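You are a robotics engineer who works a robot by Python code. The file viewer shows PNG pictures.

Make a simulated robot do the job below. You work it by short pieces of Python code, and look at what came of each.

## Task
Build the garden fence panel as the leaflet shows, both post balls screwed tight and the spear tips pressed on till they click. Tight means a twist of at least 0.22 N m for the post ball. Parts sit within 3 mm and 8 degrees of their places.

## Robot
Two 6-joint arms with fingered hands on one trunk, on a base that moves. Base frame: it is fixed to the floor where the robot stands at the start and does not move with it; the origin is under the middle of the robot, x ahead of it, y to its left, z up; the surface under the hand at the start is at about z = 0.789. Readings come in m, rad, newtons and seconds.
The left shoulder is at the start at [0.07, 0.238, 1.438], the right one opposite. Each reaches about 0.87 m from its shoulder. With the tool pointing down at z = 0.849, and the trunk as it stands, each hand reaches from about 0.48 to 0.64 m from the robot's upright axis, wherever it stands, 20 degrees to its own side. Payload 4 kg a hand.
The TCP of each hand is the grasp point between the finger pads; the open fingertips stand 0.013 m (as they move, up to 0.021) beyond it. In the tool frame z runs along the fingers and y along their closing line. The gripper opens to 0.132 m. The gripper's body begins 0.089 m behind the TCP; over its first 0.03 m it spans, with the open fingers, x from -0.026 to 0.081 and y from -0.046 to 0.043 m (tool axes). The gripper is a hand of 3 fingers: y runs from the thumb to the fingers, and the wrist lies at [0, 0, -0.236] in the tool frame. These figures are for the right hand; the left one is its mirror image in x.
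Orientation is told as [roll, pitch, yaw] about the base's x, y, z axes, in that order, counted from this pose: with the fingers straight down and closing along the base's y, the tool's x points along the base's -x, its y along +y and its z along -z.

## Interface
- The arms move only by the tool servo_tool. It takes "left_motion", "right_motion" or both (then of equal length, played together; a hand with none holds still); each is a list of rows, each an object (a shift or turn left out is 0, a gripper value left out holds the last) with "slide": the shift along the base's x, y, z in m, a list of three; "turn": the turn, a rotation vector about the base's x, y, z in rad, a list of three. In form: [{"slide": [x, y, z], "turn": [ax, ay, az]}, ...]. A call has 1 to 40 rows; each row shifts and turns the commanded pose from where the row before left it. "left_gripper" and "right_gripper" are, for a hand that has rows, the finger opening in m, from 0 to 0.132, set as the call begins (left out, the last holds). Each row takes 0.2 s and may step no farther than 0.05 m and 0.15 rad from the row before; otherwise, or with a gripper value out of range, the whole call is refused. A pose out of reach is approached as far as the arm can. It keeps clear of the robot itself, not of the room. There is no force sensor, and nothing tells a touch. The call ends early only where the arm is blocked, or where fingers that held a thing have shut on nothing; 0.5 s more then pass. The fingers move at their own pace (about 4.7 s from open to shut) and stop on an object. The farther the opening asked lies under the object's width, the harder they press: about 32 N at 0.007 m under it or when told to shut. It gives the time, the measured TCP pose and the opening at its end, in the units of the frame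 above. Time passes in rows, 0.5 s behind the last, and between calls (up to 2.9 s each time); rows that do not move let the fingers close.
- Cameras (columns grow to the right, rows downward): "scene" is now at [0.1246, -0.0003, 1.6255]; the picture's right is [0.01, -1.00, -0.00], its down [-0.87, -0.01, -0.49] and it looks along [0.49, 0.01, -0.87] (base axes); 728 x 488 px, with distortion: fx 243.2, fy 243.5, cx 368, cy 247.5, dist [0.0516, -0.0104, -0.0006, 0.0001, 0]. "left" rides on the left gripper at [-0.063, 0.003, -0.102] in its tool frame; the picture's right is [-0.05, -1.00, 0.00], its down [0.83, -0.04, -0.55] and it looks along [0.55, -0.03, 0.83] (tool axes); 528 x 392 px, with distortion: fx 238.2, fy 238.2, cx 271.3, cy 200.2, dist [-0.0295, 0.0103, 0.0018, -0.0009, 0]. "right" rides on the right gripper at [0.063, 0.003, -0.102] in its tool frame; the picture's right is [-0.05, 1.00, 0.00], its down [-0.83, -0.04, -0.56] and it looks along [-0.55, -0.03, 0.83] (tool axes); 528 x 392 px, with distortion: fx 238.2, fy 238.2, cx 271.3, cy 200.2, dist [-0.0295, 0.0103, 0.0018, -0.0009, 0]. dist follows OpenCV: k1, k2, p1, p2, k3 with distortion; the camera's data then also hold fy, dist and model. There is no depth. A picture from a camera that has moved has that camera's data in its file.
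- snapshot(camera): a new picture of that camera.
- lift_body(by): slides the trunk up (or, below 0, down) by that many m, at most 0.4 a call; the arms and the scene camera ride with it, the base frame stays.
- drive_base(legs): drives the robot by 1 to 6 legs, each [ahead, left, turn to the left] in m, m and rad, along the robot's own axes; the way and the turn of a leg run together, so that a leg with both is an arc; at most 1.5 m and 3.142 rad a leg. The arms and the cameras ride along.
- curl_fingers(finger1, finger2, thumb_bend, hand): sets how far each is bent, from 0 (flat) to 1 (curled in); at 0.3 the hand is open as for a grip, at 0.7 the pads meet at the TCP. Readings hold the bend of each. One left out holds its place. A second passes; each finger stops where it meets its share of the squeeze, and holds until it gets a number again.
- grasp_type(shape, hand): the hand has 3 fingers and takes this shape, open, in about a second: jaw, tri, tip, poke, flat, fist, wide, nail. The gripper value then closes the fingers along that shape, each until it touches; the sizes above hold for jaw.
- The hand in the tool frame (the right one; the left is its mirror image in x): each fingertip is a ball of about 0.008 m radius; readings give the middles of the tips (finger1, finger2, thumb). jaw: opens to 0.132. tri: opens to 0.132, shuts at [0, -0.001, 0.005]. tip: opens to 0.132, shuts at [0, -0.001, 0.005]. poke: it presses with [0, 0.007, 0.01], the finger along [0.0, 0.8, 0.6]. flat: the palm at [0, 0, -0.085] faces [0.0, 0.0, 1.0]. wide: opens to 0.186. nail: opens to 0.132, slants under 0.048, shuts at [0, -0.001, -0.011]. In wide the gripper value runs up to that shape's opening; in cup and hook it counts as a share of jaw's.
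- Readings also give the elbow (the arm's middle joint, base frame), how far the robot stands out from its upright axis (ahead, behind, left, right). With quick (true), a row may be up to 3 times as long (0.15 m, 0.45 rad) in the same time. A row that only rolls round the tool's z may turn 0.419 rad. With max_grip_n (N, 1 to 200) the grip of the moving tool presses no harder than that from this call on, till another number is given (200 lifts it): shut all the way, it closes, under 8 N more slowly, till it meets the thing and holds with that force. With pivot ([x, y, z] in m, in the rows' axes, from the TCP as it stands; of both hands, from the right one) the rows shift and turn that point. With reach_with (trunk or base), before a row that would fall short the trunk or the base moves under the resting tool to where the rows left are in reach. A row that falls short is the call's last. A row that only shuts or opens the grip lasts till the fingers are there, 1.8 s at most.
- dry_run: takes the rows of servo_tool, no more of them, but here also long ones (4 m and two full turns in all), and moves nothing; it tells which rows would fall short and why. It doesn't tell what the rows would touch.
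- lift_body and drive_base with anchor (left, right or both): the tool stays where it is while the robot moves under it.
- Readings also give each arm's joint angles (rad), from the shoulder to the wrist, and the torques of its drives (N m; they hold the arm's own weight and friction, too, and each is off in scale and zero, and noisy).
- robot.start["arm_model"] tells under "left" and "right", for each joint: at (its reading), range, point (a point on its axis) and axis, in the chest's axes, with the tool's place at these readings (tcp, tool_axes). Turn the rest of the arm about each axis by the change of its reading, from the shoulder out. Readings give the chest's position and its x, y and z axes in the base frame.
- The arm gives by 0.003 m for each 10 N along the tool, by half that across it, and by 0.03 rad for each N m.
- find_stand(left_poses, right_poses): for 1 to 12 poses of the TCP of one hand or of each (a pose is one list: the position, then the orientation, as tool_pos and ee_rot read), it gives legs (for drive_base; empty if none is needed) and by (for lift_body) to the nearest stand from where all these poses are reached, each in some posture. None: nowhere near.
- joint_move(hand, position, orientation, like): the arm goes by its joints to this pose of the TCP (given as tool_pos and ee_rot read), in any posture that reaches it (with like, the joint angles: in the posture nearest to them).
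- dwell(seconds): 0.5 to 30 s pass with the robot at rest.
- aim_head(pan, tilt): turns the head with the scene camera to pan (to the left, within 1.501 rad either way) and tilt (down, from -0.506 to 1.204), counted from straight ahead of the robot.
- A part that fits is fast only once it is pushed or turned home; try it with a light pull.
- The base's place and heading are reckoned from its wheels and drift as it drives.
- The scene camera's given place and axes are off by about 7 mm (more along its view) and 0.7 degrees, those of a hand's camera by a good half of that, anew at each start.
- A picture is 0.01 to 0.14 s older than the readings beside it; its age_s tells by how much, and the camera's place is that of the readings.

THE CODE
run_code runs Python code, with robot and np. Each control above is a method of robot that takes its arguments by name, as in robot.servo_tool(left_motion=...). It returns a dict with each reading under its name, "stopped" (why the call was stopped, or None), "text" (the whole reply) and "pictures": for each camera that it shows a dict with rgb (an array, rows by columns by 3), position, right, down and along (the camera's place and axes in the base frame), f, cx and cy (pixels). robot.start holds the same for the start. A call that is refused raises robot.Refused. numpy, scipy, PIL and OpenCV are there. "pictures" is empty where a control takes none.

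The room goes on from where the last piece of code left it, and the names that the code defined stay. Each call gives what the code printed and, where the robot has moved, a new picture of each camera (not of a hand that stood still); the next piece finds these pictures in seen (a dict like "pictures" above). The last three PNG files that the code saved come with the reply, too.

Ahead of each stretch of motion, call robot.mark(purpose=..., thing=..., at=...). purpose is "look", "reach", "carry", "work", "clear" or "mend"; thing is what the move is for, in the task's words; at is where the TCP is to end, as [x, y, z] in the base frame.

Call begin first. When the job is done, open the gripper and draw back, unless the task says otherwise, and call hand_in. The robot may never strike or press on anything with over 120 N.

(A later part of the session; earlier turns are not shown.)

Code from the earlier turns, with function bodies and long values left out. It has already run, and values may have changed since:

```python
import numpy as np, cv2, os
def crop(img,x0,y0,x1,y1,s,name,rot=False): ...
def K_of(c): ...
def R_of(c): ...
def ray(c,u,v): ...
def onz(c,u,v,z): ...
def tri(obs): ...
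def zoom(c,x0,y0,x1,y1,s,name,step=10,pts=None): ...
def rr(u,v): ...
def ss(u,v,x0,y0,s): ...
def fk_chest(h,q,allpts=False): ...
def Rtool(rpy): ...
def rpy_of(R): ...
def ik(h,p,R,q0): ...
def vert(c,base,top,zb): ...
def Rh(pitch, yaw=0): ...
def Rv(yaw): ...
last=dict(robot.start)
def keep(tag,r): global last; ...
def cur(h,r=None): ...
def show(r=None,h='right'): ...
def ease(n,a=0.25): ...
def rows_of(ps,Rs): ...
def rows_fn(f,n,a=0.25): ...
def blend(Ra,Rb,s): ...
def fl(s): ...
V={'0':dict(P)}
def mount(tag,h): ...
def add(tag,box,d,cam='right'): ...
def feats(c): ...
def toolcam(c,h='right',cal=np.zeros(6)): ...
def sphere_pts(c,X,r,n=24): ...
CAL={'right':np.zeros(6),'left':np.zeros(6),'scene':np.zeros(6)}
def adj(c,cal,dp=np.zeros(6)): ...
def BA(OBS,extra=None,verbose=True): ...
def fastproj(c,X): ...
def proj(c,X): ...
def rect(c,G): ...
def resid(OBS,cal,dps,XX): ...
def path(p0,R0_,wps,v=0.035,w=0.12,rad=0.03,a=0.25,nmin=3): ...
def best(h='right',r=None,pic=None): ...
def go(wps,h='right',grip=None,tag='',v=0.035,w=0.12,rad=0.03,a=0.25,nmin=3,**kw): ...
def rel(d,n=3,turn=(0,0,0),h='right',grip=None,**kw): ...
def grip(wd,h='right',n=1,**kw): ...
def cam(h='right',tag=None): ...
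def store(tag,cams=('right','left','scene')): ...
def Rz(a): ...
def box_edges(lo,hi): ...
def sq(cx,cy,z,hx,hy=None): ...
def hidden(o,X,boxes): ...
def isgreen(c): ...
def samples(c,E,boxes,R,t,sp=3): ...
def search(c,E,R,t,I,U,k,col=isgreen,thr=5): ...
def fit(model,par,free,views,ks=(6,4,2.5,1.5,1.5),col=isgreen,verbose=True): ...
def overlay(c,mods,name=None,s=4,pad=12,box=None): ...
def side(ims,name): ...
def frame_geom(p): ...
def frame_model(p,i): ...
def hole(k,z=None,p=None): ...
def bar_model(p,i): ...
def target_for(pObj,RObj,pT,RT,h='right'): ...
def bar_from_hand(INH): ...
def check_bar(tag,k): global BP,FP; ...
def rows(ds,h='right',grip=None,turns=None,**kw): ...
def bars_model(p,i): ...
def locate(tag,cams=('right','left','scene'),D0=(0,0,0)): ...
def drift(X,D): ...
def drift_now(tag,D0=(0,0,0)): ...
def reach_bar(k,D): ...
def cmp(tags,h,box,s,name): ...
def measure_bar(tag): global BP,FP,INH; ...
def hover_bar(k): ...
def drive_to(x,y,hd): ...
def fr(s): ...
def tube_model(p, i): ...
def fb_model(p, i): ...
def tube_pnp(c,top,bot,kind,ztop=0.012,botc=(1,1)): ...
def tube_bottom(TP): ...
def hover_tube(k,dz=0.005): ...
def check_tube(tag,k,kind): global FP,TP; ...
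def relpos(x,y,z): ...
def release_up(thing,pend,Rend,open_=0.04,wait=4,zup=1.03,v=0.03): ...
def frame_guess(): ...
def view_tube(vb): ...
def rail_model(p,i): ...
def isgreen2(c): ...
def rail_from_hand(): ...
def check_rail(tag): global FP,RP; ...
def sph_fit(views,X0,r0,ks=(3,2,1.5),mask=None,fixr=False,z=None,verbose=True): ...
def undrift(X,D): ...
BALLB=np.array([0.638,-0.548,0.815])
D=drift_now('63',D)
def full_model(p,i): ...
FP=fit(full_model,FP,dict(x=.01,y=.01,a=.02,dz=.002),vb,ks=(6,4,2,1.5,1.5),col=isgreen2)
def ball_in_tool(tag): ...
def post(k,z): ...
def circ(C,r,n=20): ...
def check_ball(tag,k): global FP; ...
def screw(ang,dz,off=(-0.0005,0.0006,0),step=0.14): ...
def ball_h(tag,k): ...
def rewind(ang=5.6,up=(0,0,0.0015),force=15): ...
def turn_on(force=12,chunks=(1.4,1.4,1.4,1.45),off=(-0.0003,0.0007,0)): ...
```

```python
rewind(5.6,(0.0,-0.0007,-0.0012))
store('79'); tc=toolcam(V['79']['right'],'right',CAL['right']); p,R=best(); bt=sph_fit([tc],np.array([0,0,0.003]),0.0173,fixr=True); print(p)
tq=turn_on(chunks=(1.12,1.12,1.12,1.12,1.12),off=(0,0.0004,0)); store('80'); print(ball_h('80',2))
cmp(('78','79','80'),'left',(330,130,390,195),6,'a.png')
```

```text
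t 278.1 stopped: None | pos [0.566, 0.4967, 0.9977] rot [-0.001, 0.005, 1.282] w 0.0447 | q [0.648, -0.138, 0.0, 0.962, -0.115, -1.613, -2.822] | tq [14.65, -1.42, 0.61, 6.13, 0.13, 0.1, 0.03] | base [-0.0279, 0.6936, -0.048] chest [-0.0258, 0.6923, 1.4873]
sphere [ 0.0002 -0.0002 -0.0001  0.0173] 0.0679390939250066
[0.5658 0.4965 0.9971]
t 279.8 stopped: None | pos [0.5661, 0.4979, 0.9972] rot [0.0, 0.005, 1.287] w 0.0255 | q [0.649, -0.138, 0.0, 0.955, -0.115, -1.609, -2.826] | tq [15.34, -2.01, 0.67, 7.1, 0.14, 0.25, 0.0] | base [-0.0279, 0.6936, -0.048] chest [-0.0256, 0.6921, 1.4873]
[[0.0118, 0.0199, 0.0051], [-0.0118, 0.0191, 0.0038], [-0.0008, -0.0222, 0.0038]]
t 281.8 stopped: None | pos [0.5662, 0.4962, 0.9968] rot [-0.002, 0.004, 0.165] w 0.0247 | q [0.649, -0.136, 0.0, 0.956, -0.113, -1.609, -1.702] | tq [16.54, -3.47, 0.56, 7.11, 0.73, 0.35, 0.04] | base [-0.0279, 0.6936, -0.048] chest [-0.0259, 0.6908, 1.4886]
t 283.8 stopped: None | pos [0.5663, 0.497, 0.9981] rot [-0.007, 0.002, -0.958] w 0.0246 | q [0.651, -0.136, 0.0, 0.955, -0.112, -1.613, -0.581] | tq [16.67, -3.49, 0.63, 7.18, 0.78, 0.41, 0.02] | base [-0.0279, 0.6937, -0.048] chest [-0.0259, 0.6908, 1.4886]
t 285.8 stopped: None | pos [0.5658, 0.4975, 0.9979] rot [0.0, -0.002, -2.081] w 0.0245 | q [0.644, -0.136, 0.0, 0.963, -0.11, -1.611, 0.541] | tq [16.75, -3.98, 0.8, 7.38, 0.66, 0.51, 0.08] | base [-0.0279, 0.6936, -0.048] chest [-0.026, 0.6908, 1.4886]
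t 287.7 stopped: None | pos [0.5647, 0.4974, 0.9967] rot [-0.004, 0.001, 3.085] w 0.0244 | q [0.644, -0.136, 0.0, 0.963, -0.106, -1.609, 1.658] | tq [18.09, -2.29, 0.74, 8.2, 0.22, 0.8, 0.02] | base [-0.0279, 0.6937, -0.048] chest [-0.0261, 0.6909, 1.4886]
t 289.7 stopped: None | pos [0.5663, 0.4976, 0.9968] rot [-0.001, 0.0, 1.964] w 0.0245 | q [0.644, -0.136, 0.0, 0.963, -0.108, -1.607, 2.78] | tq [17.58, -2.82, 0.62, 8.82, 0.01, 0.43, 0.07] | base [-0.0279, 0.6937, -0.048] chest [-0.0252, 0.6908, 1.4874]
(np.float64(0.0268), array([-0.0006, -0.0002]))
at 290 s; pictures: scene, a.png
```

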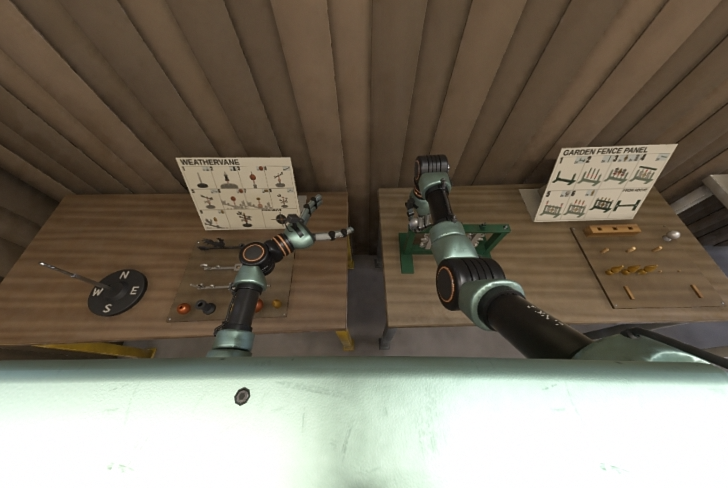

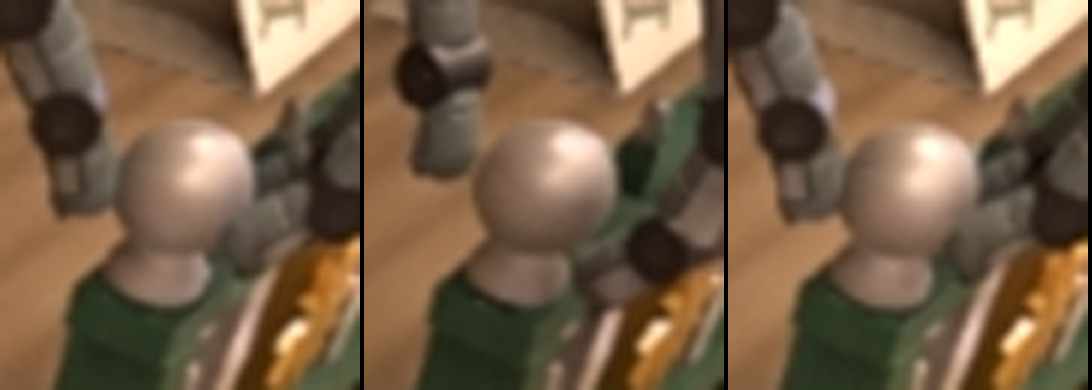

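```python
def screw(ang,dz,off=(0,0.0004,0),step=0.14):
    n=max(1,int(np.ceil(abs(ang)/step-1e-6))); p,R=cur('right'); k=int(round(abs(dz)/0.0001)); ds=np.diff(np.round(np.linspace(0,k,n+1)))*0.0001*np.sign(dz)
    rows([[0,0,d] for d in ds],turns=[[0,0,-ang/n]]*n,pivot=(R@np.array(off)).tolist()); return last['right_joint torques'][6]
rewind(5.6,(0.0,-0.0003,0.0))
tq=turn_on(chunks=(1.12,1.12,1.12,1.12,1.12),off=(0,0.0004,0)); store('81'); print(ball_h('81',2))
cmp(('78','80','81'),'left',(330,130,390,195),6,'a.png')
```

```text
t 294.7 stopped: None | pos [0.5668, 0.4982, 0.9984] rot [0.001, -0.001, 1.29] w 0.0455 | q [0.648, -0.136, 0.0, 0.962, -0.108, -1.613, -2.831] | tq [14.13, -2.43, 0.68, 6.37, 0.0, -0.03, -0.02] | base [-0.0279, 0.6937, -0.048] chest [-0.0257, 0.6911, 1.4874]
t 296.2 stopped: None | pos [0.5656, 0.4986, 0.9977] rot [0.001, -0.001, 1.288] w 0.0239 | q [0.649, -0.136, 0.0, 0.958, -0.108, -1.611, -2.827] | tq [14.85, -1.64, 0.62, 7.32, 0.04, 0.04, 0.0] | base [-0.0279, 0.6936, -0.048] chest [-0.0255, 0.6912, 1.4874]
[[0.0115, 0.0207, 0.006], [-0.0117, 0.0194, 0.005], [0.0007, -0.0214, 0.0037]]
t 298.2 stopped: None | pos [0.5668, 0.4971, 0.9974] rot [-0.006, 0.001, 0.171] w 0.0239 | q [0.646, -0.138, 0.0, 0.965, -0.115, -1.611, -1.709] | tq [13.96, -2.66, 0.65, 6.83, 0.16, -0.6, 0.07] | base [-0.0279, 0.6937, -0.048] chest [-0.0247, 0.6911, 1.4874]
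t 300.1 stopped: None | pos [0.5654, 0.4964, 0.9961] rot [-0.008, 0.001, -0.954] w 0.0239 | q [0.651, -0.134, 0.0, 0.951, -0.113, -1.611, -0.583] | tq [13.66, -3.71, 0.63, 5.6, 0.58, -0.42, 0.04] | base [-0.0279, 0.6936, -0.048] chest [-0.0255, 0.6907, 1.4874]
t 302.0 stopped: None | pos [0.5632, 0.4959, 0.9964] rot [-0.001, 0.001, -2.073] w 0.0239 | q [0.642, -0.133, 0.0, 0.965, -0.105, -1.611, 0.534] | tq [14.31, -3.74, 0.76, 6.4, 0.88, 0.43, 0.04] | base [-0.0279, 0.6937, -0.048] chest [-0.0252, 0.6915, 1.4866]
t 304.0 stopped: None | pos [0.5638, 0.498, 0.9964] rot [-0.006, 0.001, 3.091] w 0.0245 | q [0.641, -0.134, 0.0, 0.967, -0.101, -1.607, 1.651] | tq [15.41, -2.79, 0.88, 7.53, 0.15, 0.74, 0.22] | base [-0.0279, 0.6937, -0.048] chest [-0.0252, 0.6919, 1.4866]
(np.float64(0.0281), array([0.0022, 0.0006]))
at 304 s; pictures: scene, right, a.png
```

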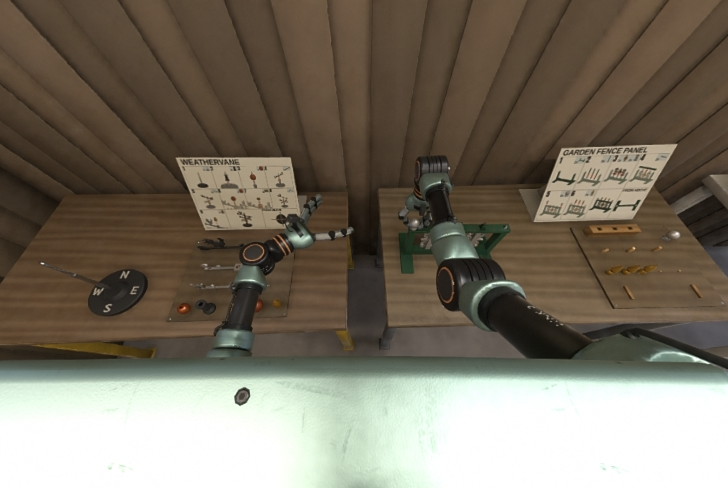

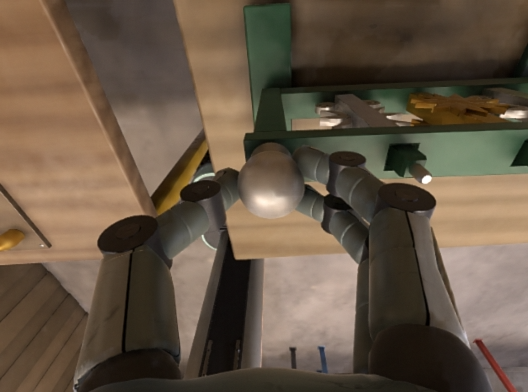

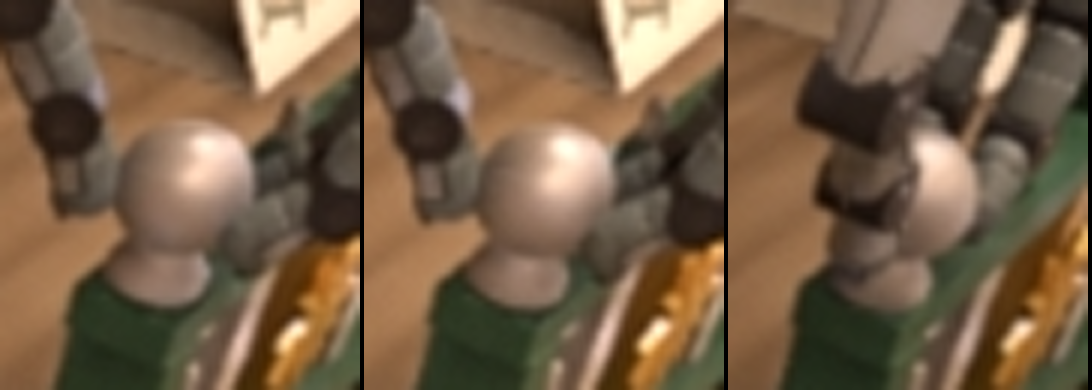

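```python
def tighten(goal=0.36,maxn=8):
    for i in range(maxn):
        if last['right_joint angles'][6]>2.85: break
        p,R=cur('right')
        rows([[0,0,0]]*(3 if i==0 else 1),turns=([[0,0,0]]*2 if i==0 else [])+[[0,0,-0.1]],**(dict(grip=0.0,max_grip_n=25) if i==0 else {}))
        if last['right_joint torques'][6]>goal: break
tighten(); store('82')
```

```text
t 305.0 stopped: None | pos [0.564, 0.4984, 0.9959] rot [-0.007, -0.005, 2.995] w 0.0244 | q [0.646, -0.133, 0.0, 0.955, -0.098, -1.607, 1.745] | tq [16.73, -0.75, 0.64, 7.44, -0.04, 0.61, 0.3] | base [-0.0279, 0.6937, -0.048] chest [-0.0266, 0.6912, 1.4878]
t 305.5 stopped: None | pos [0.5645, 0.4994, 0.995] rot [-0.005, -0.006, 2.898] w 0.0244 | q [0.646, -0.134, 0.0, 0.955, -0.101, -1.607, 1.845] | tq [17.55, -0.66, 0.66, 8.24, -0.3, 0.58, 0.35] | base [-0.0279, 0.6937, -0.048] chest [-0.0263, 0.6908, 1.4878]
t 306.6 stopped: None | pos [0.565, 0.4992, 0.9952] rot [-0.006, -0.005, 2.801] w 0.0241 | q [0.644, -0.133, 0.0, 0.962, -0.098, -1.609, 1.943] | tq [18.12, -0.25, 0.78, 9.33, -0.48, 0.08, 0.33] | base [-0.0279, 0.6937, -0.048] chest [-0.0256, 0.6921, 1.4876]
t 307.3 stopped: None | pos [0.5652, 0.4982, 0.9957] rot [-0.003, -0.006, 2.707] w 0.0241 | q [0.644, -0.134, 0.0, 0.96, -0.101, -1.606, 2.039] | tq [17.45, -0.09, 0.61, 8.84, -0.52, 0.17, 0.43] | base [-0.0279, 0.6937, -0.048] chest [-0.0255, 0.6921, 1.4877]
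at 307 s; pictures: scene, right
```

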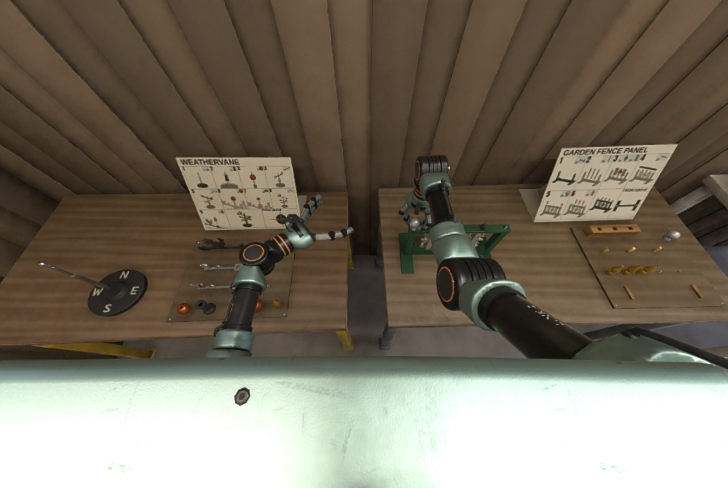

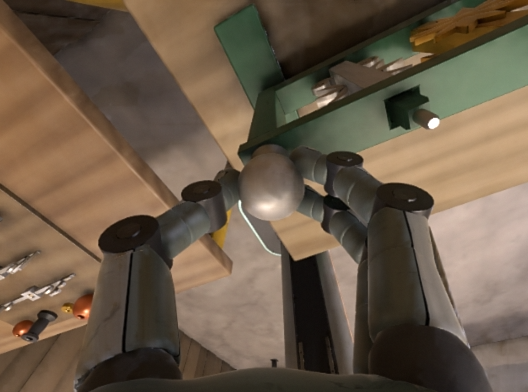

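```python
release_up('first post ball',relpos(0.575,-0.29,1.045),Rv(-1.5),open_=0.055,wait=4,zup=1.04)
store('83'); print(ball_h('83',2)); cmp(('83',),'left',(325,130,400,205),7,'a.png')
robot.mark(purpose='reach',thing='second post ball',at=[0.592,-0.571,0.82])
drive_to(0.025,-0.26,-0.045)
store('84'); D=drift_now('84',D)
c=cam('right','84'); print(drift(BALLB,D))
xb=sph_fit([c],drift(BALLB,D)+[-0.002,0.005,0.0016],0.0173,ks=(5,3,2,1.5),fixr=True,z=0.8166)
```

```text
t 314.5 stopped: None | pos [0.5324, 0.3757, 1.0473] rot [0.0, 0.006, -1.515] w 0.0552 | q [0.546, 0.12, 0.0, 1.29, 0.112, -1.838, -0.134] | tq [13.6, 1.53, 0.7, 6.19, 0.02, 0.1, 0.04] | base [-0.0279, 0.6937, -0.048] chest [-0.0252, 0.6909, 1.4877]
(np.float64(0.027), array([-0.0008, -0.0002]))
t 319.3 stopped: None | pos [0.5905, -0.587, 1.0455] rot [-0.001, 0.007, -1.514] w 0.0552 | q [0.546, 0.119, 0.0, 1.288, 0.11, -1.836, -0.134] | tq [13.1, 1.26, 0.65, 6.7, 0.14, -0.04, -0.01] | base [0.0279, -0.2734, -0.041] chest [0.0333, -0.2746, 1.4867]
drift [-0.0404 -0.0446 -0.0542] [40] 0.17637285419654347
drift [-0.0371 -0.0454 -0.0552] [54] 0.0772834718918034
[ 0.5855 -0.595   0.815 ]
sphere [ 0.5867 -0.5885  0.8166  0.0173] 0.1944079050208283
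at 319 s; pictures: scene, right, left, a.png
```

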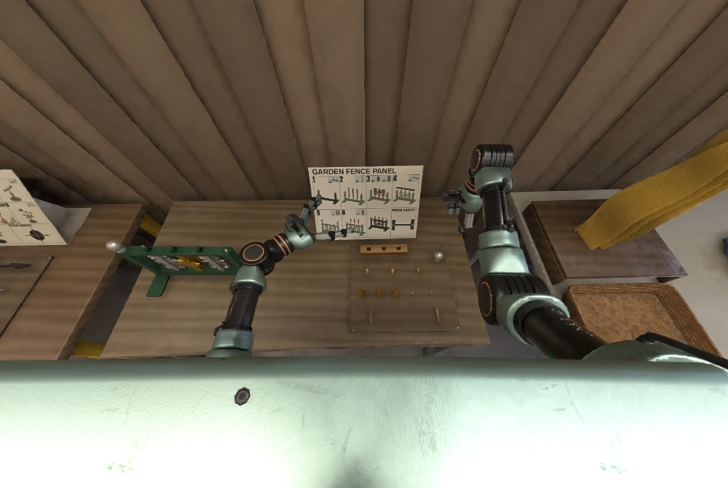

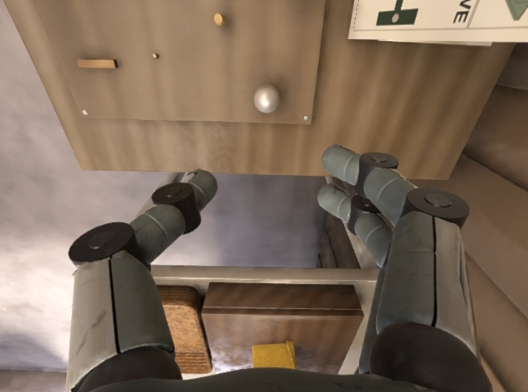

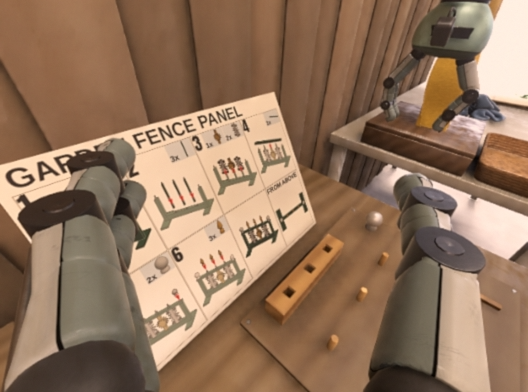

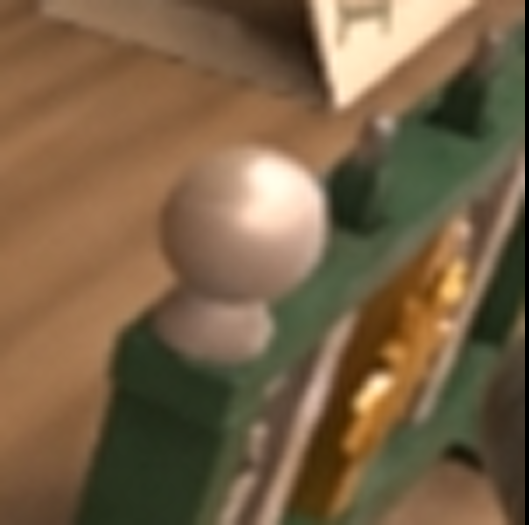

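```python
show(keep('lift',robot.lift_body(by=-0.06,anchor='left')))
store('85'); xb=sph_fit([cam('right','85')],xb[:3],0.0173,ks=(4,2,1.5),fixr=True,z=0.8166)
Rg=Rv(-0.2); pg=np.r_[xb[:2],0.8205]-0.0005*Rg[:,1]
go([(pg+[0,0,0.04],Rg)],v=0.025,w=0.14,a=0.25)
store('86'); c=cam('right','86'); p,R=best()
xb=sph_fit([c],xb[:3],0.0173,ks=(4,2,1.5),fixr=True,z=0.8166); print(R.T@(xb[:3]-p))
```

```text
t 320.9 stopped: None | pos [0.5908, -0.5854, 0.9879] rot [-0.003, 0.005, -1.513] w 0.0552 | q [0.546, 0.119, 0.0, 1.29, 0.11, -1.838, -0.134] | tq [13.05, 2.26, 0.65, 6.16, 0.07, 0.12, -0.03] | base [0.0279, -0.273, -0.041] chest [0.0305, -0.2717, 1.4271]
sphere [ 0.5866 -0.5875  0.8166  0.0173] 0.2256526464313826
t 323.5 stopped: None | pos [0.5857, -0.5873, 0.8607] rot [0.007, 0.003, -0.205] w 0.0552 | q [0.546, 0.101, 0.0, 0.883, 0.093, -1.433, -1.477] | tq [12.97, 1.83, 0.7, 6.65, 0.13, 0.08, 0.0] | base [0.0278, -0.273, -0.041] chest [0.0306, -0.2718, 1.4271]
sphere [ 0.5866 -0.588   0.8166  0.0173] 0.19540466515296295
[-0.0013 -0.0004  0.0432]
at 324 s; pictures: scene, right
```

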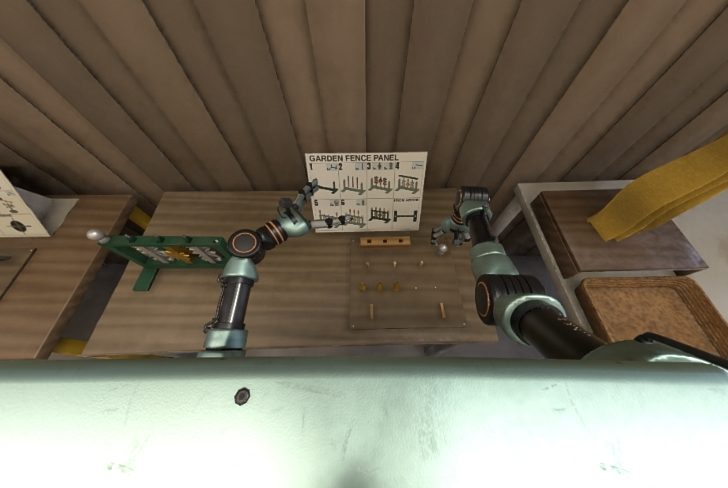

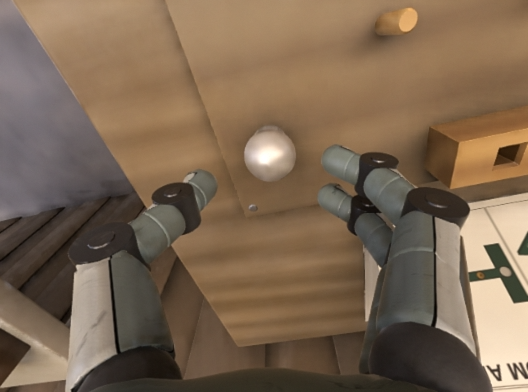

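```python
rel([0.0006,-0.001,-0.0395],n=5,turn=(-0.006,-0.003,0.35))
store('87'); tc=toolcam(V['87']['right'],'right',CAL['right'])
bt=sph_fit([tc],np.array([-0.0005,0.0005,0.003]),0.0173,ks=(4,2,1.5),fixr=True)
px=V['87']['right']['rgb'][178:188,265:275].mean((0,1)); print(px)
assert px.min()>150 and np.linalg.norm(bt[:2])<0.0025
grip(0.0,max_grip_n=15); store('88'); ball_in_tool('88')
cmp(('67','87','88'),'right',(205,130,335,235),3,'a.png')
```

```text
t 325.0 stopped: None | pos [0.5877, -0.5911, 0.8203] rot [-0.008, -0.002, 0.15] w 0.0552 | q [0.62, 0.089, 0.0, 0.628, 0.07, -1.244, -1.838] | tq [14.06, 1.71, 0.66, 5.71, 0.01, 0.08, 0.03] | base [0.0279, -0.273, -0.041] chest [0.0305, -0.2719, 1.4272]
sphere [-0.0005  0.0019  0.003   0.0173] 0.026857643759285333
[254.71 253.92 246.63]
t 326.9 stopped: None | pos [0.5871, -0.5887, 0.8213] rot [-0.005, -0.002, 0.15] w 0.0264 | q [0.62, 0.091, 0.0, 0.63, 0.072, -1.248, -1.838] | tq [13.96, 1.56, 0.67, 5.96, 0.07, 0.04, 0.0] | base [0.0279, -0.273, -0.041] chest [0.0307, -0.2718, 1.4271]
[[0.0116, 0.0203, 0.0044], [-0.0118, 0.0199, 0.0055], [0.0, -0.0219, 0.0043]]
sphere [0.0001 0.0005 0.0035 0.0173] 0.23021486348669137
at 327 s; pictures: scene, right, a.png
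```

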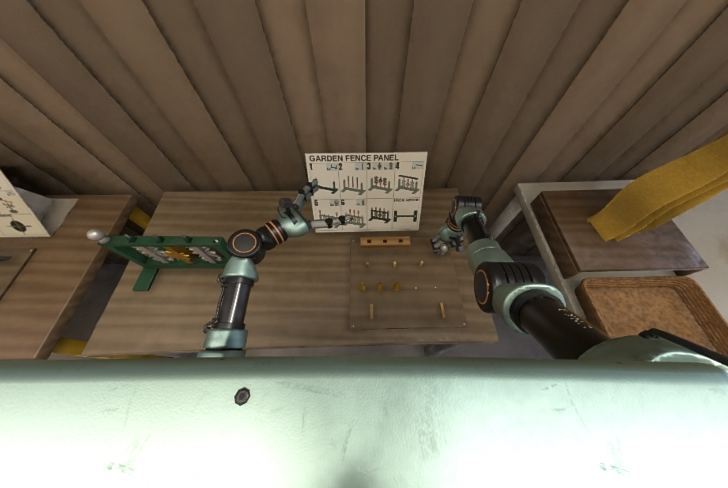

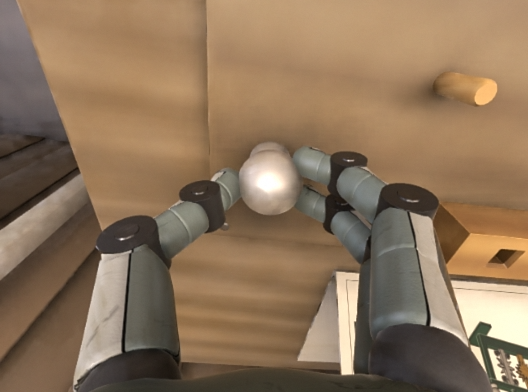

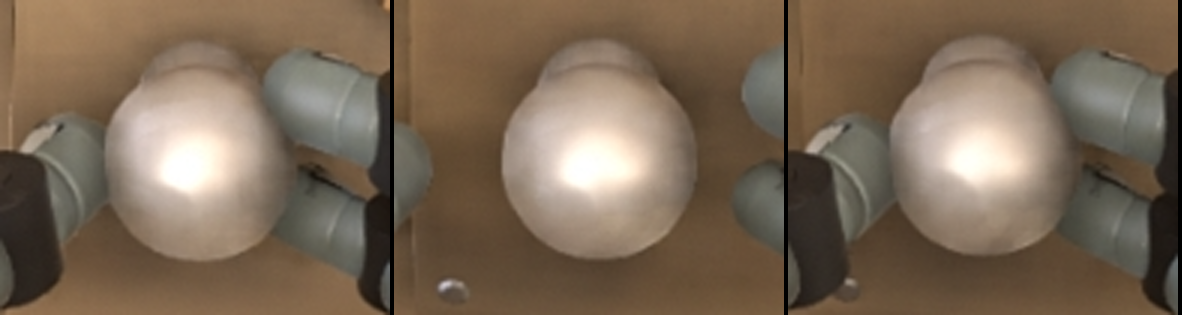

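```python
robot.mark(purpose='carry',thing='second post ball',at=[0.552,0.165,1.005])
p,R=best(); bh=last['robot x, y, heading'][2]
go([(p+[0,0,0.05],R),(relpos(0.585,-0.2,1.05),Rv(1.33+bh))],v=0.032,w=0.14,rad=0.02)
assert last['right_width']>0.022
drive_to(-0.03,0.375,-0.05)
store('89'); bt=ball_in_tool('89')
vb=[cam(c,'89') for c in ('right','left','scene')]
frame_guess(); FP['oh']=()
FP=fit(full_model,FP,dict(x=.01,y=.01,a=.02,dz=.002),vb,ks=(6,4,2,1.5,1.5),col=isgreen2)
Fr=fit(full_model,FP,dict(x=.003,y=.003,a=.01,dz=.002),vb[:1],ks=(2,1.5,1.5),col=isgreen2)
side([overlay(vb[0],[full_model(Fr,0)],s=2),overlay(vb[1],[full_model(FP,0)],s=2)],'a.png'); print(post(-2,0),hole(-2,0,Fr))
```

```text
t 329.9 stopped: None | pos [0.6042, -0.4959, 1.0501] rot [-0.001, 0.0, 1.287] w 0.0263 | q [0.625, -0.093, 0.0, 1.365, -0.082, -1.99, -2.88] | tq [14.38, -1.03, 0.67, 6.03, 0.14, 0.1, 0.03] | base [0.0278, -0.273, -0.041] chest [0.0308, -0.2715, 1.4271]
t 334.0 stopped: None | pos [0.5462, 0.1537, 1.0499] rot [-0.001, 0.003, 1.262] w 0.0263 | q [0.627, -0.093, 0.0, 1.363, -0.082, -1.988, -2.878] | tq [13.95, -1.51, 0.63, 6.67, -0.02, -0.01, 0.02] | base [-0.0232, 0.3909, -0.064] chest [-0.0203, 0.3925, 1.4276]
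sphere [-0.0001  0.0003  0.0036  0.0173] 0.2558320136032332
{'x': 0.5608, 'y': 0.3197, 'a': -0.0486, 'dz': 0.0009} n [190, 155, 179] med 0.25
{'x': 0.5613, 'y': 0.3195, 'a': -0.048, 'dz': 0.0023} n [189] med 0.28
[0.5531 0.1609 0.    ] [0.5537 0.1606 0.    ]
at 334 s; pictures: scene, right, left, a.png
```

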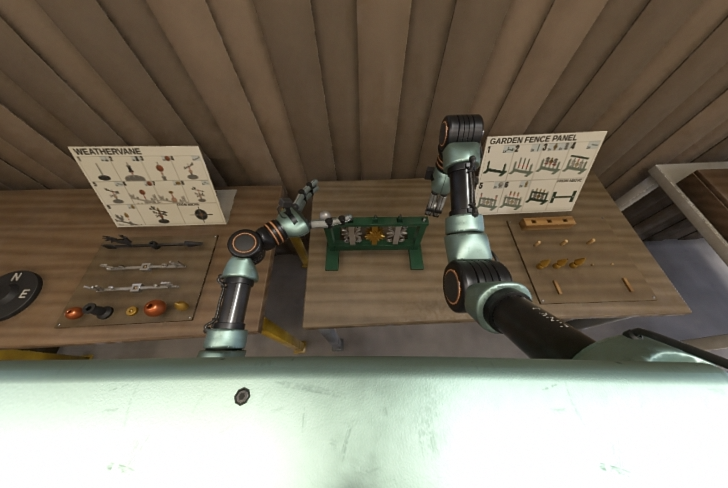

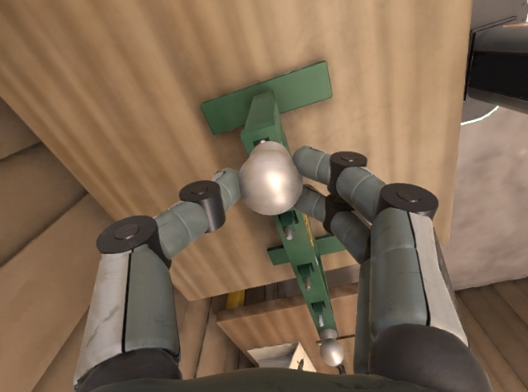

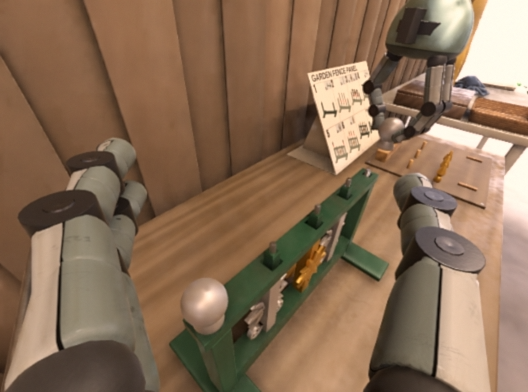

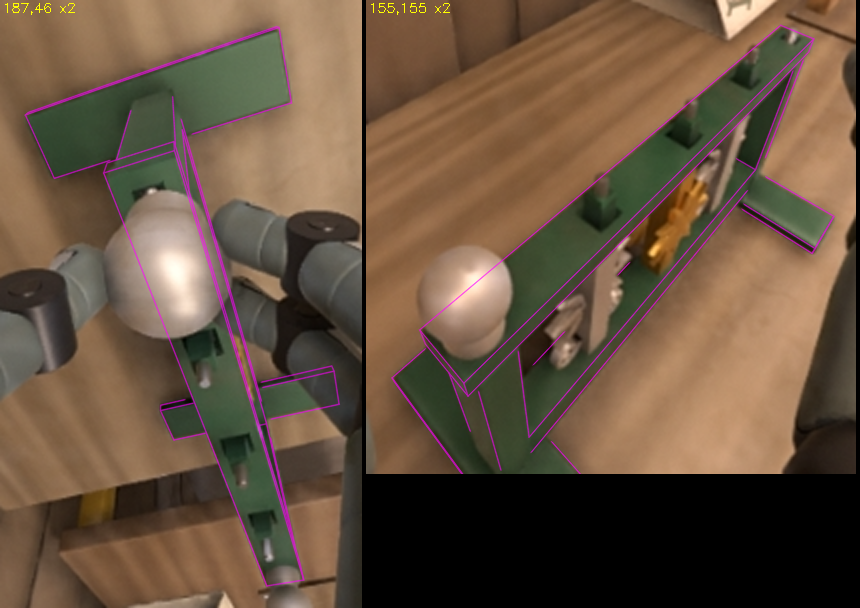

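```python
tgt=np.array([0.5539,0.1607,1.0102])
p,R=best(); Rt=Rv(rpy_of(R)[2]); pt=tgt-Rt@bt
go([(pt+[0,0,0.02],Rt),(pt,Rt)],v=0.012)
store('90'); check_ball('90',-2); cmp(('70','90'),'right',(225,130,315,225),4,'b.png')
```

```text
t 335.2 stopped: None | pos [0.5536, 0.1596, 1.0138] rot [0.0, 0.001, 1.262] w 0.0263 | q [0.621, -0.101, 0.0, 1.25, -0.087, -1.871, -2.866] | tq [14.09, -0.79, 0.71, 6.94, 0.09, 0.04, -0.03] | base [-0.0232, 0.391, -0.064] chest [-0.0218, 0.3915, 1.4281]
sphere [-0.      0.0003  0.0035  0.0173] 0.25496000508469496
{'x': 0.561, 'y': 0.3207, 'a': -0.0513, 'dz': 0.0005} n [146, 176] med 0.23
{'x': 0.5609, 'y': 0.32, 'a': -0.0447, 'dz': 0.0019} n [190] med 0.31
sphere [0.5526 0.1561 1.0058 0.0173] 0.2570111422550821
ball kin [0.5531 0.1601 1.0094] ext [0.5526 0.1561 1.0058]
post-ball: kin [-0.0003  0.0019] ext [0.0002 0.0059] right [0.0008 0.0006]
at 335 s; pictures: scene, right, a.png, b.png
```

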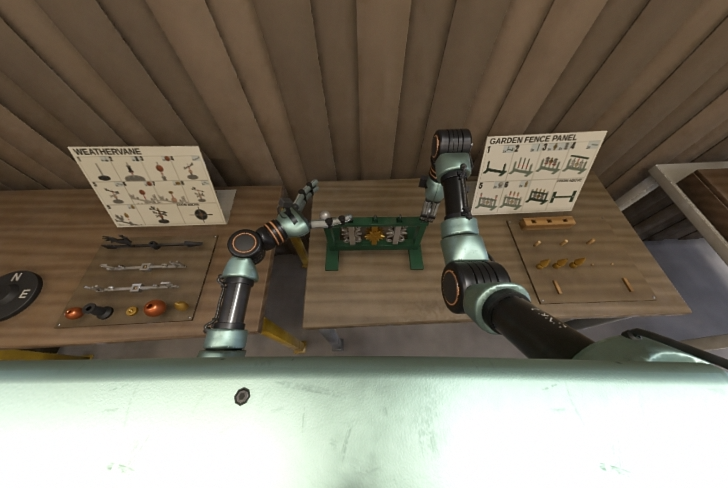

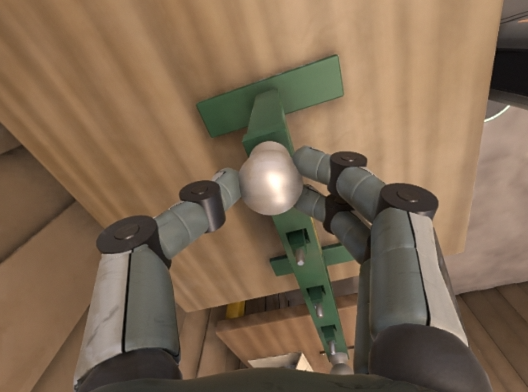

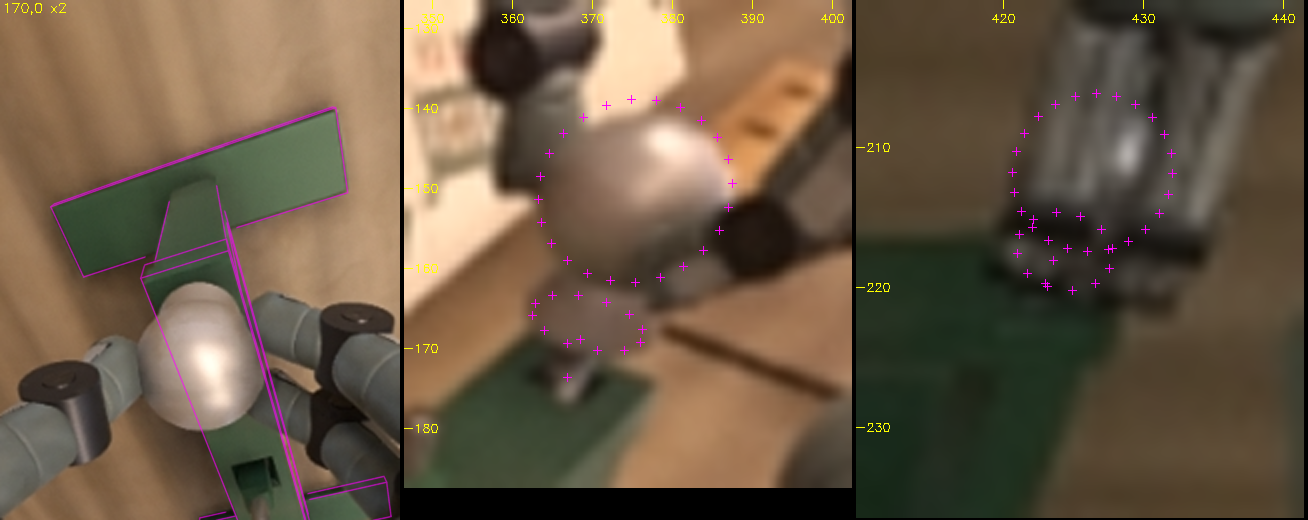

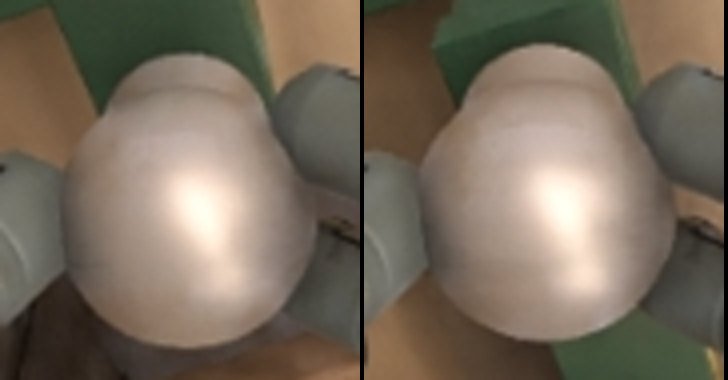

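```python
rows([[0.0005,0.0018,-0.001]]+[[0,0,-0.002]]*4+[[0,0,-0.0015]])
store('91'); ball_in_tool('91'); cmp(('90','91'),'left',(340,125,400,190),6,'a.png'); cmp(('90','91'),'right',(225,130,315,225),3,'b.png')
```

```text
t 336.7 stopped: None | pos [0.5558, 0.1629, 1.0068] rot [-0.001, 0.001, 1.262] w 0.0262 | q [0.621, -0.103, 0.0, 1.225, -0.086, -1.847, -2.862] | tq [11.76, -2.0, 0.78, 5.23, 0.13, -0.05, -0.02] | base [-0.0232, 0.3909, -0.064] chest [-0.0221, 0.3913, 1.4279]
sphere [-0.0001  0.0001  0.0035  0.0173] 0.24520852818914712
at 337 s; pictures: scene, right, a.png, b.png
```

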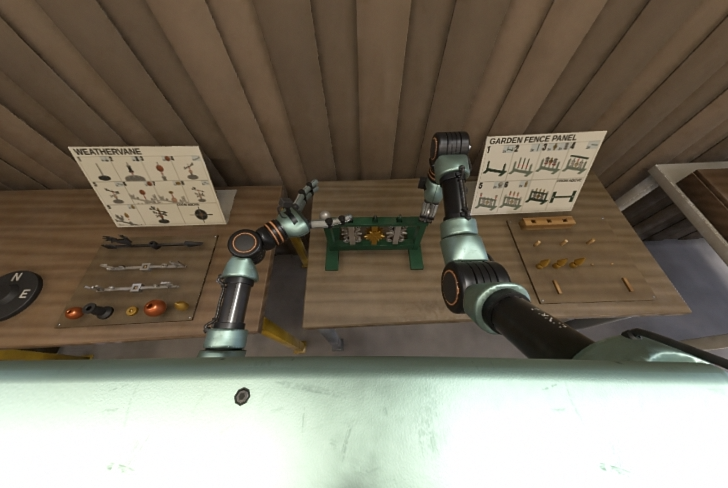

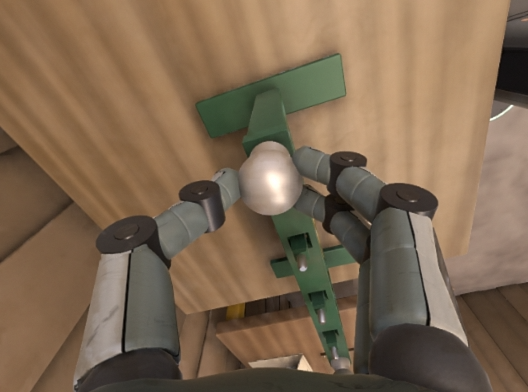

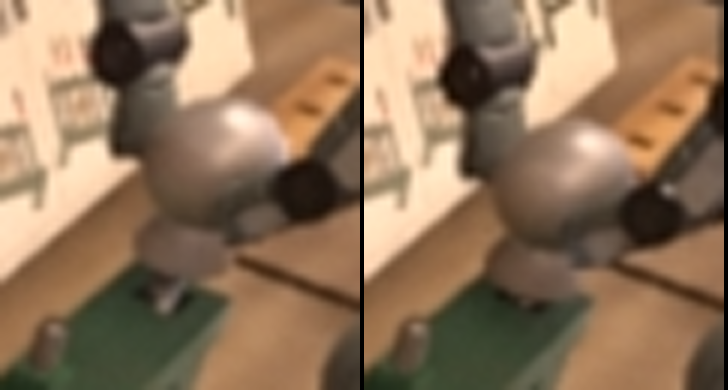

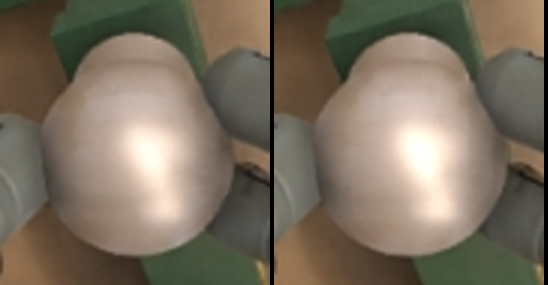

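```python
robot.mark(purpose='work',thing='second post ball',at=[0.555,0.162,0.997])
def roll(ang,pre=0.0):
    e=np.diff(ease(int(np.ceil(ang/0.26))+1,0.12))*ang
    rw=([{'slide':[0,0,-pre],'turn':[0,0,-0.0]}] if pre else [])+[{'turn':[0,0,-float(x)]} for x in e]
    show(keep('roll',robot.servo_tool(right_motion=rw))); return last['right_joint torques'][6]
print(ball_h('91',-2))
roll(5.7); store('92'); print(ball_h('92',-2))
rewind(5.7,(0,0,0.0005)); store('93'); print(ball_h('93',-2))
def ball_free(tag): return sph_fit([toolcam(V[tag]['right'],'right',CAL['right'])],np.array([0,0,0.003]),0.0173,fixr=True)
ball_free('93')
cmp(('91','92','93'),'left',(340,125,400,190),5,'a.png')
```

```text
(np.float64(0.0341), array([0.0003, 0.0001]))
t 341.7 stopped: None | pos [0.5551, 0.1632, 1.0047] rot [0.001, -0.003, 1.848] w 0.0261 | q [0.621, -0.101, 0.0, 1.222, -0.084, -1.845, 2.838] | tq [11.84, -1.93, 0.51, 5.37, 0.18, -0.13, 0.06] | base [-0.0232, 0.3909, -0.064] chest [-0.022, 0.3914, 1.4279]
(np.float64(0.0335), array([-0.0005, -0.0001]))
t 346.8 stopped: None | pos [0.5552, 0.1636, 1.0035] rot [0.003, 0.0, 1.263] w 0.0459 | q [0.616, -0.106, 0.0, 1.227, -0.089, -1.843, -2.864] | tq [14.45, -1.88, 0.72, 6.82, 0.02, -0.02, 0.01] | base [-0.0232, 0.3909, -0.064] chest [-0.0212, 0.391, 1.4275]
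(np.float64(0.0336), array([-0.0002, -0.    ]))
sphere [ 0.0012 -0.0007  0.0018  0.0173] 0.24025110417419052
at 347 s; pictures: scene, right, a.png
```

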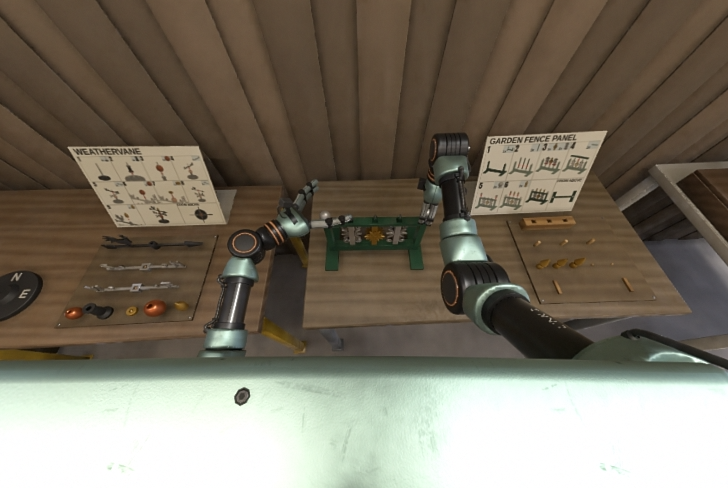

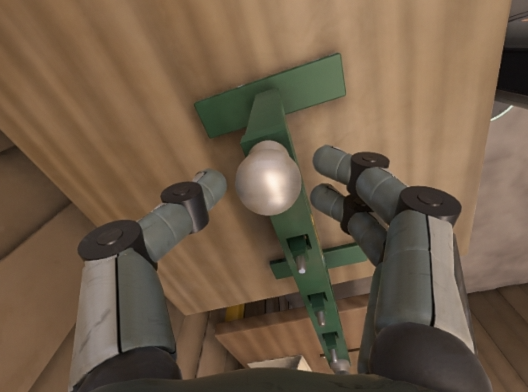

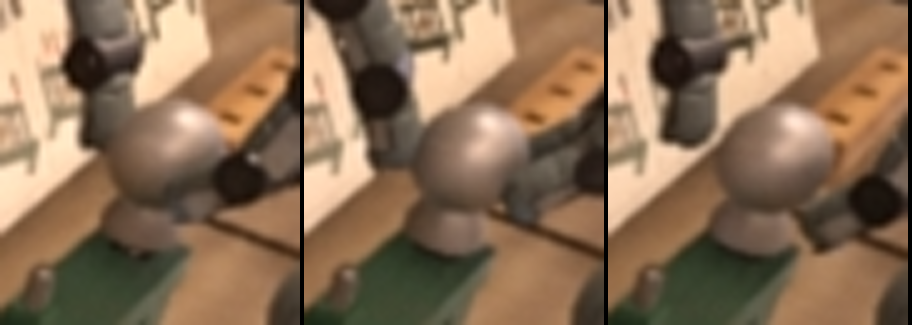

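```python
def one_pass(tag,shift=(0,0,0),ang=5.7):
    rw=[{'slide':list(map(float,shift))}]+[{'slide':[0,0,0]}]*5+[{'slide':[0,0,-0.0013]}]
    e=np.diff(ease(int(np.ceil(ang/0.26))+1,0.12))*ang; rw+=[{'turn':[0,0,-float(x)]} for x in e]
    show(keep('roll',robot.servo_tool(right_motion=rw,right_gripper=0.0,max_grip_n=12)))
    store(tag); print(ball_h(tag,-2)); return last['right_joint torques'][6]
for i,sh in enumerate([(0.0006,-0.0012,0.0005),(0,0,0)]):
    tq=one_pass('94_%d'%i,sh)
    if tq>0.15 or last['stopped']: break
    rewind(5.7,(0,0,0)); store('95_%d'%i); print(ball_h('95_%d'%i,-2)); ball_free('95_%d'%i)
cmp(('93','95_0','95_1'),'left',(340,125,400,190),5,'a.png')
```

```text
t 353.1 stopped: None | pos [0.5551, 0.1615, 1.0031] rot [0.002, -0.003, 1.837] w 0.0274 | q [0.618, -0.099, 0.0, 1.222, -0.082, -1.841, 2.845] | tq [14.95, -1.51, 0.57, 7.51, -0.1, 0.22, 0.04] | base [-0.0232, 0.391, -0.064] chest [-0.021, 0.3911, 1.4274]
(np.float64(0.0326), array([-0.0004, -0.0001]))
t 358.2 stopped: None | pos [0.5562, 0.1605, 1.0028] rot [-0.002, -0.001, 1.266] w 0.0463 | q [0.616, -0.099, 0.0, 1.223, -0.086, -1.836, -2.866] | tq [14.46, -1.74, 0.77, 6.72, -0.01, 0.11, 0.0] | base [-0.0232, 0.3909, -0.064] chest [-0.0211, 0.3909, 1.4274]
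(np.float64(0.0325), array([-0., -0.]))
sphere [-0.0006  0.0009  0.0017  0.0173] 0.22940626176685586
t 365.7 stopped: None | pos [0.5553, 0.1605, 1.0007] rot [-0.001, -0.004, 1.839] w 0.0263 | q [0.614, -0.099, 0.0, 1.223, -0.08, -1.838, 2.841] | tq [13.85, -1.84, 0.73, 6.79, 0.04, -0.42, 0.0] | base [-0.0232, 0.3909, -0.064] chest [-0.0206, 0.3908, 1.4273]
(np.float64(0.0312), array([-0., -0.]))
t 370.8 stopped: None | pos [0.5567, 0.1615, 1.0012] rot [0.0, -0.003, 1.26] w 0.0458 | q [0.621, -0.099, 0.0, 1.213, -0.082, -1.833, -2.861] | tq [14.28, -1.6, 0.6, 6.08, 0.08, -0.05, 0.06] | base [-0.0232, 0.3909, -0.064] chest [-0.0209, 0.3907, 1.4281]
(np.float64(0.0318), array([-0.0002, -0.    ]))
sphere [0.     0.0012 0.0018 0.0173] 0.015785706012217966
at 371 s; pictures: scene, a.png
```

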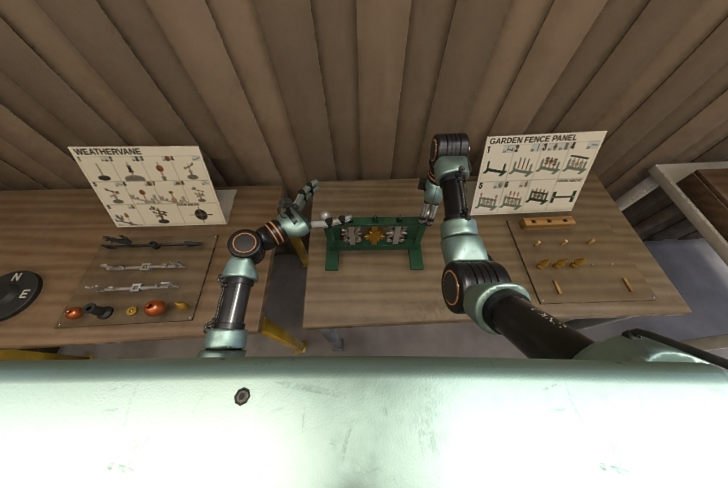

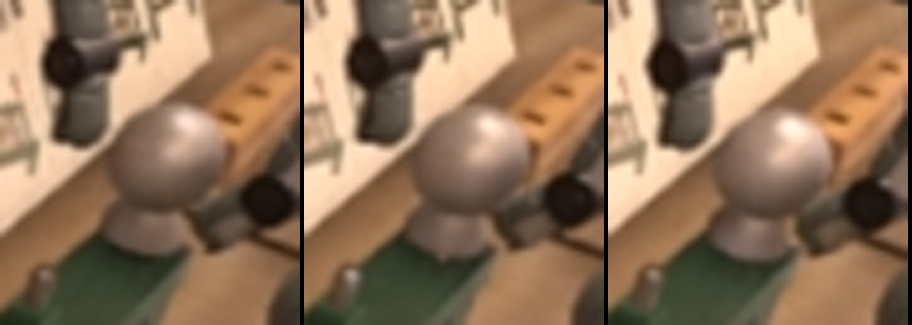

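```python
for i,sh in enumerate([(-0.0006,0.0003,0.0003),(0,0,0)]):
    tq=one_pass('96_%d'%i,sh)
    if tq>0.15 or last['stopped']: break
    rewind(5.7,(0,0,0)); store('97_%d'%i); print(ball_h('97_%d'%i,-2)); ball_free('97_%d'%i)
store('98'); cmp(('93','95_1','98'),'left',(340,125,400,190),5,'a.png')
```

```text
t 378.7 stopped: None | pos [0.555, 0.1621, 0.9993] rot [0.002, -0.007, 1.84] w 0.0256 | q [0.62, -0.099, 0.0, 1.211, -0.079, -1.834, 2.845] | tq [14.53, -0.42, 0.91, 6.38, -0.35, 0.18, 0.01] | base [-0.0232, 0.391, -0.064] chest [-0.0209, 0.3911, 1.428]
(np.float64(0.0298), array([0.0001, 0.    ]))
t 383.8 stopped: None | pos [0.5552, 0.1593, 0.9995] rot [0.004, -0.001, 1.255] w 0.0459 | q [0.618, -0.098, 0.0, 1.213, -0.079, -1.834, -2.855] | tq [13.61, -0.76, 0.64, 6.38, 0.09, 0.12, 0.03] | base [-0.0232, 0.3909, -0.064] chest [-0.0207, 0.3905, 1.4281]
(np.float64(0.0298), array([0.0005, 0.0001]))
sphere [-0.0011  0.0005  0.0019  0.0173] 0.008941168811582842
t 391.2 stopped: None | pos [0.5559, 0.1601, 0.9991] rot [0.0, -0.005, 1.837] w 0.025 | q [0.616, -0.096, 0.0, 1.215, -0.079, -1.829, 2.847] | tq [12.94, -0.22, 0.59, 5.98, -0.23, -0.57, 0.02] | base [-0.0232, 0.3909, -0.064] chest [-0.0199, 0.392, 1.4277]
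(np.float64(0.0292), array([0.0003, 0.0001]))
t 396.8 stopped: None | pos [0.5546, 0.1618, 0.9989] rot [0.0, -0.001, 1.249] w 0.0464 | q [0.613, -0.101, 0.0, 1.216, -0.082, -1.831, -2.848] | tq [13.67, -1.58, 0.71, 6.6, -0.01, -0.03, 0.03] | base [-0.0232, 0.3909, -0.064] chest [-0.0201, 0.3919, 1.4277]
(np.float64(0.0294), array([-0.0001, -0.    ]))
sphere [-0.0002 -0.0007  0.0015  0.0173] 0.21827513184546737
at 397 s; pictures: scene, a.png
```

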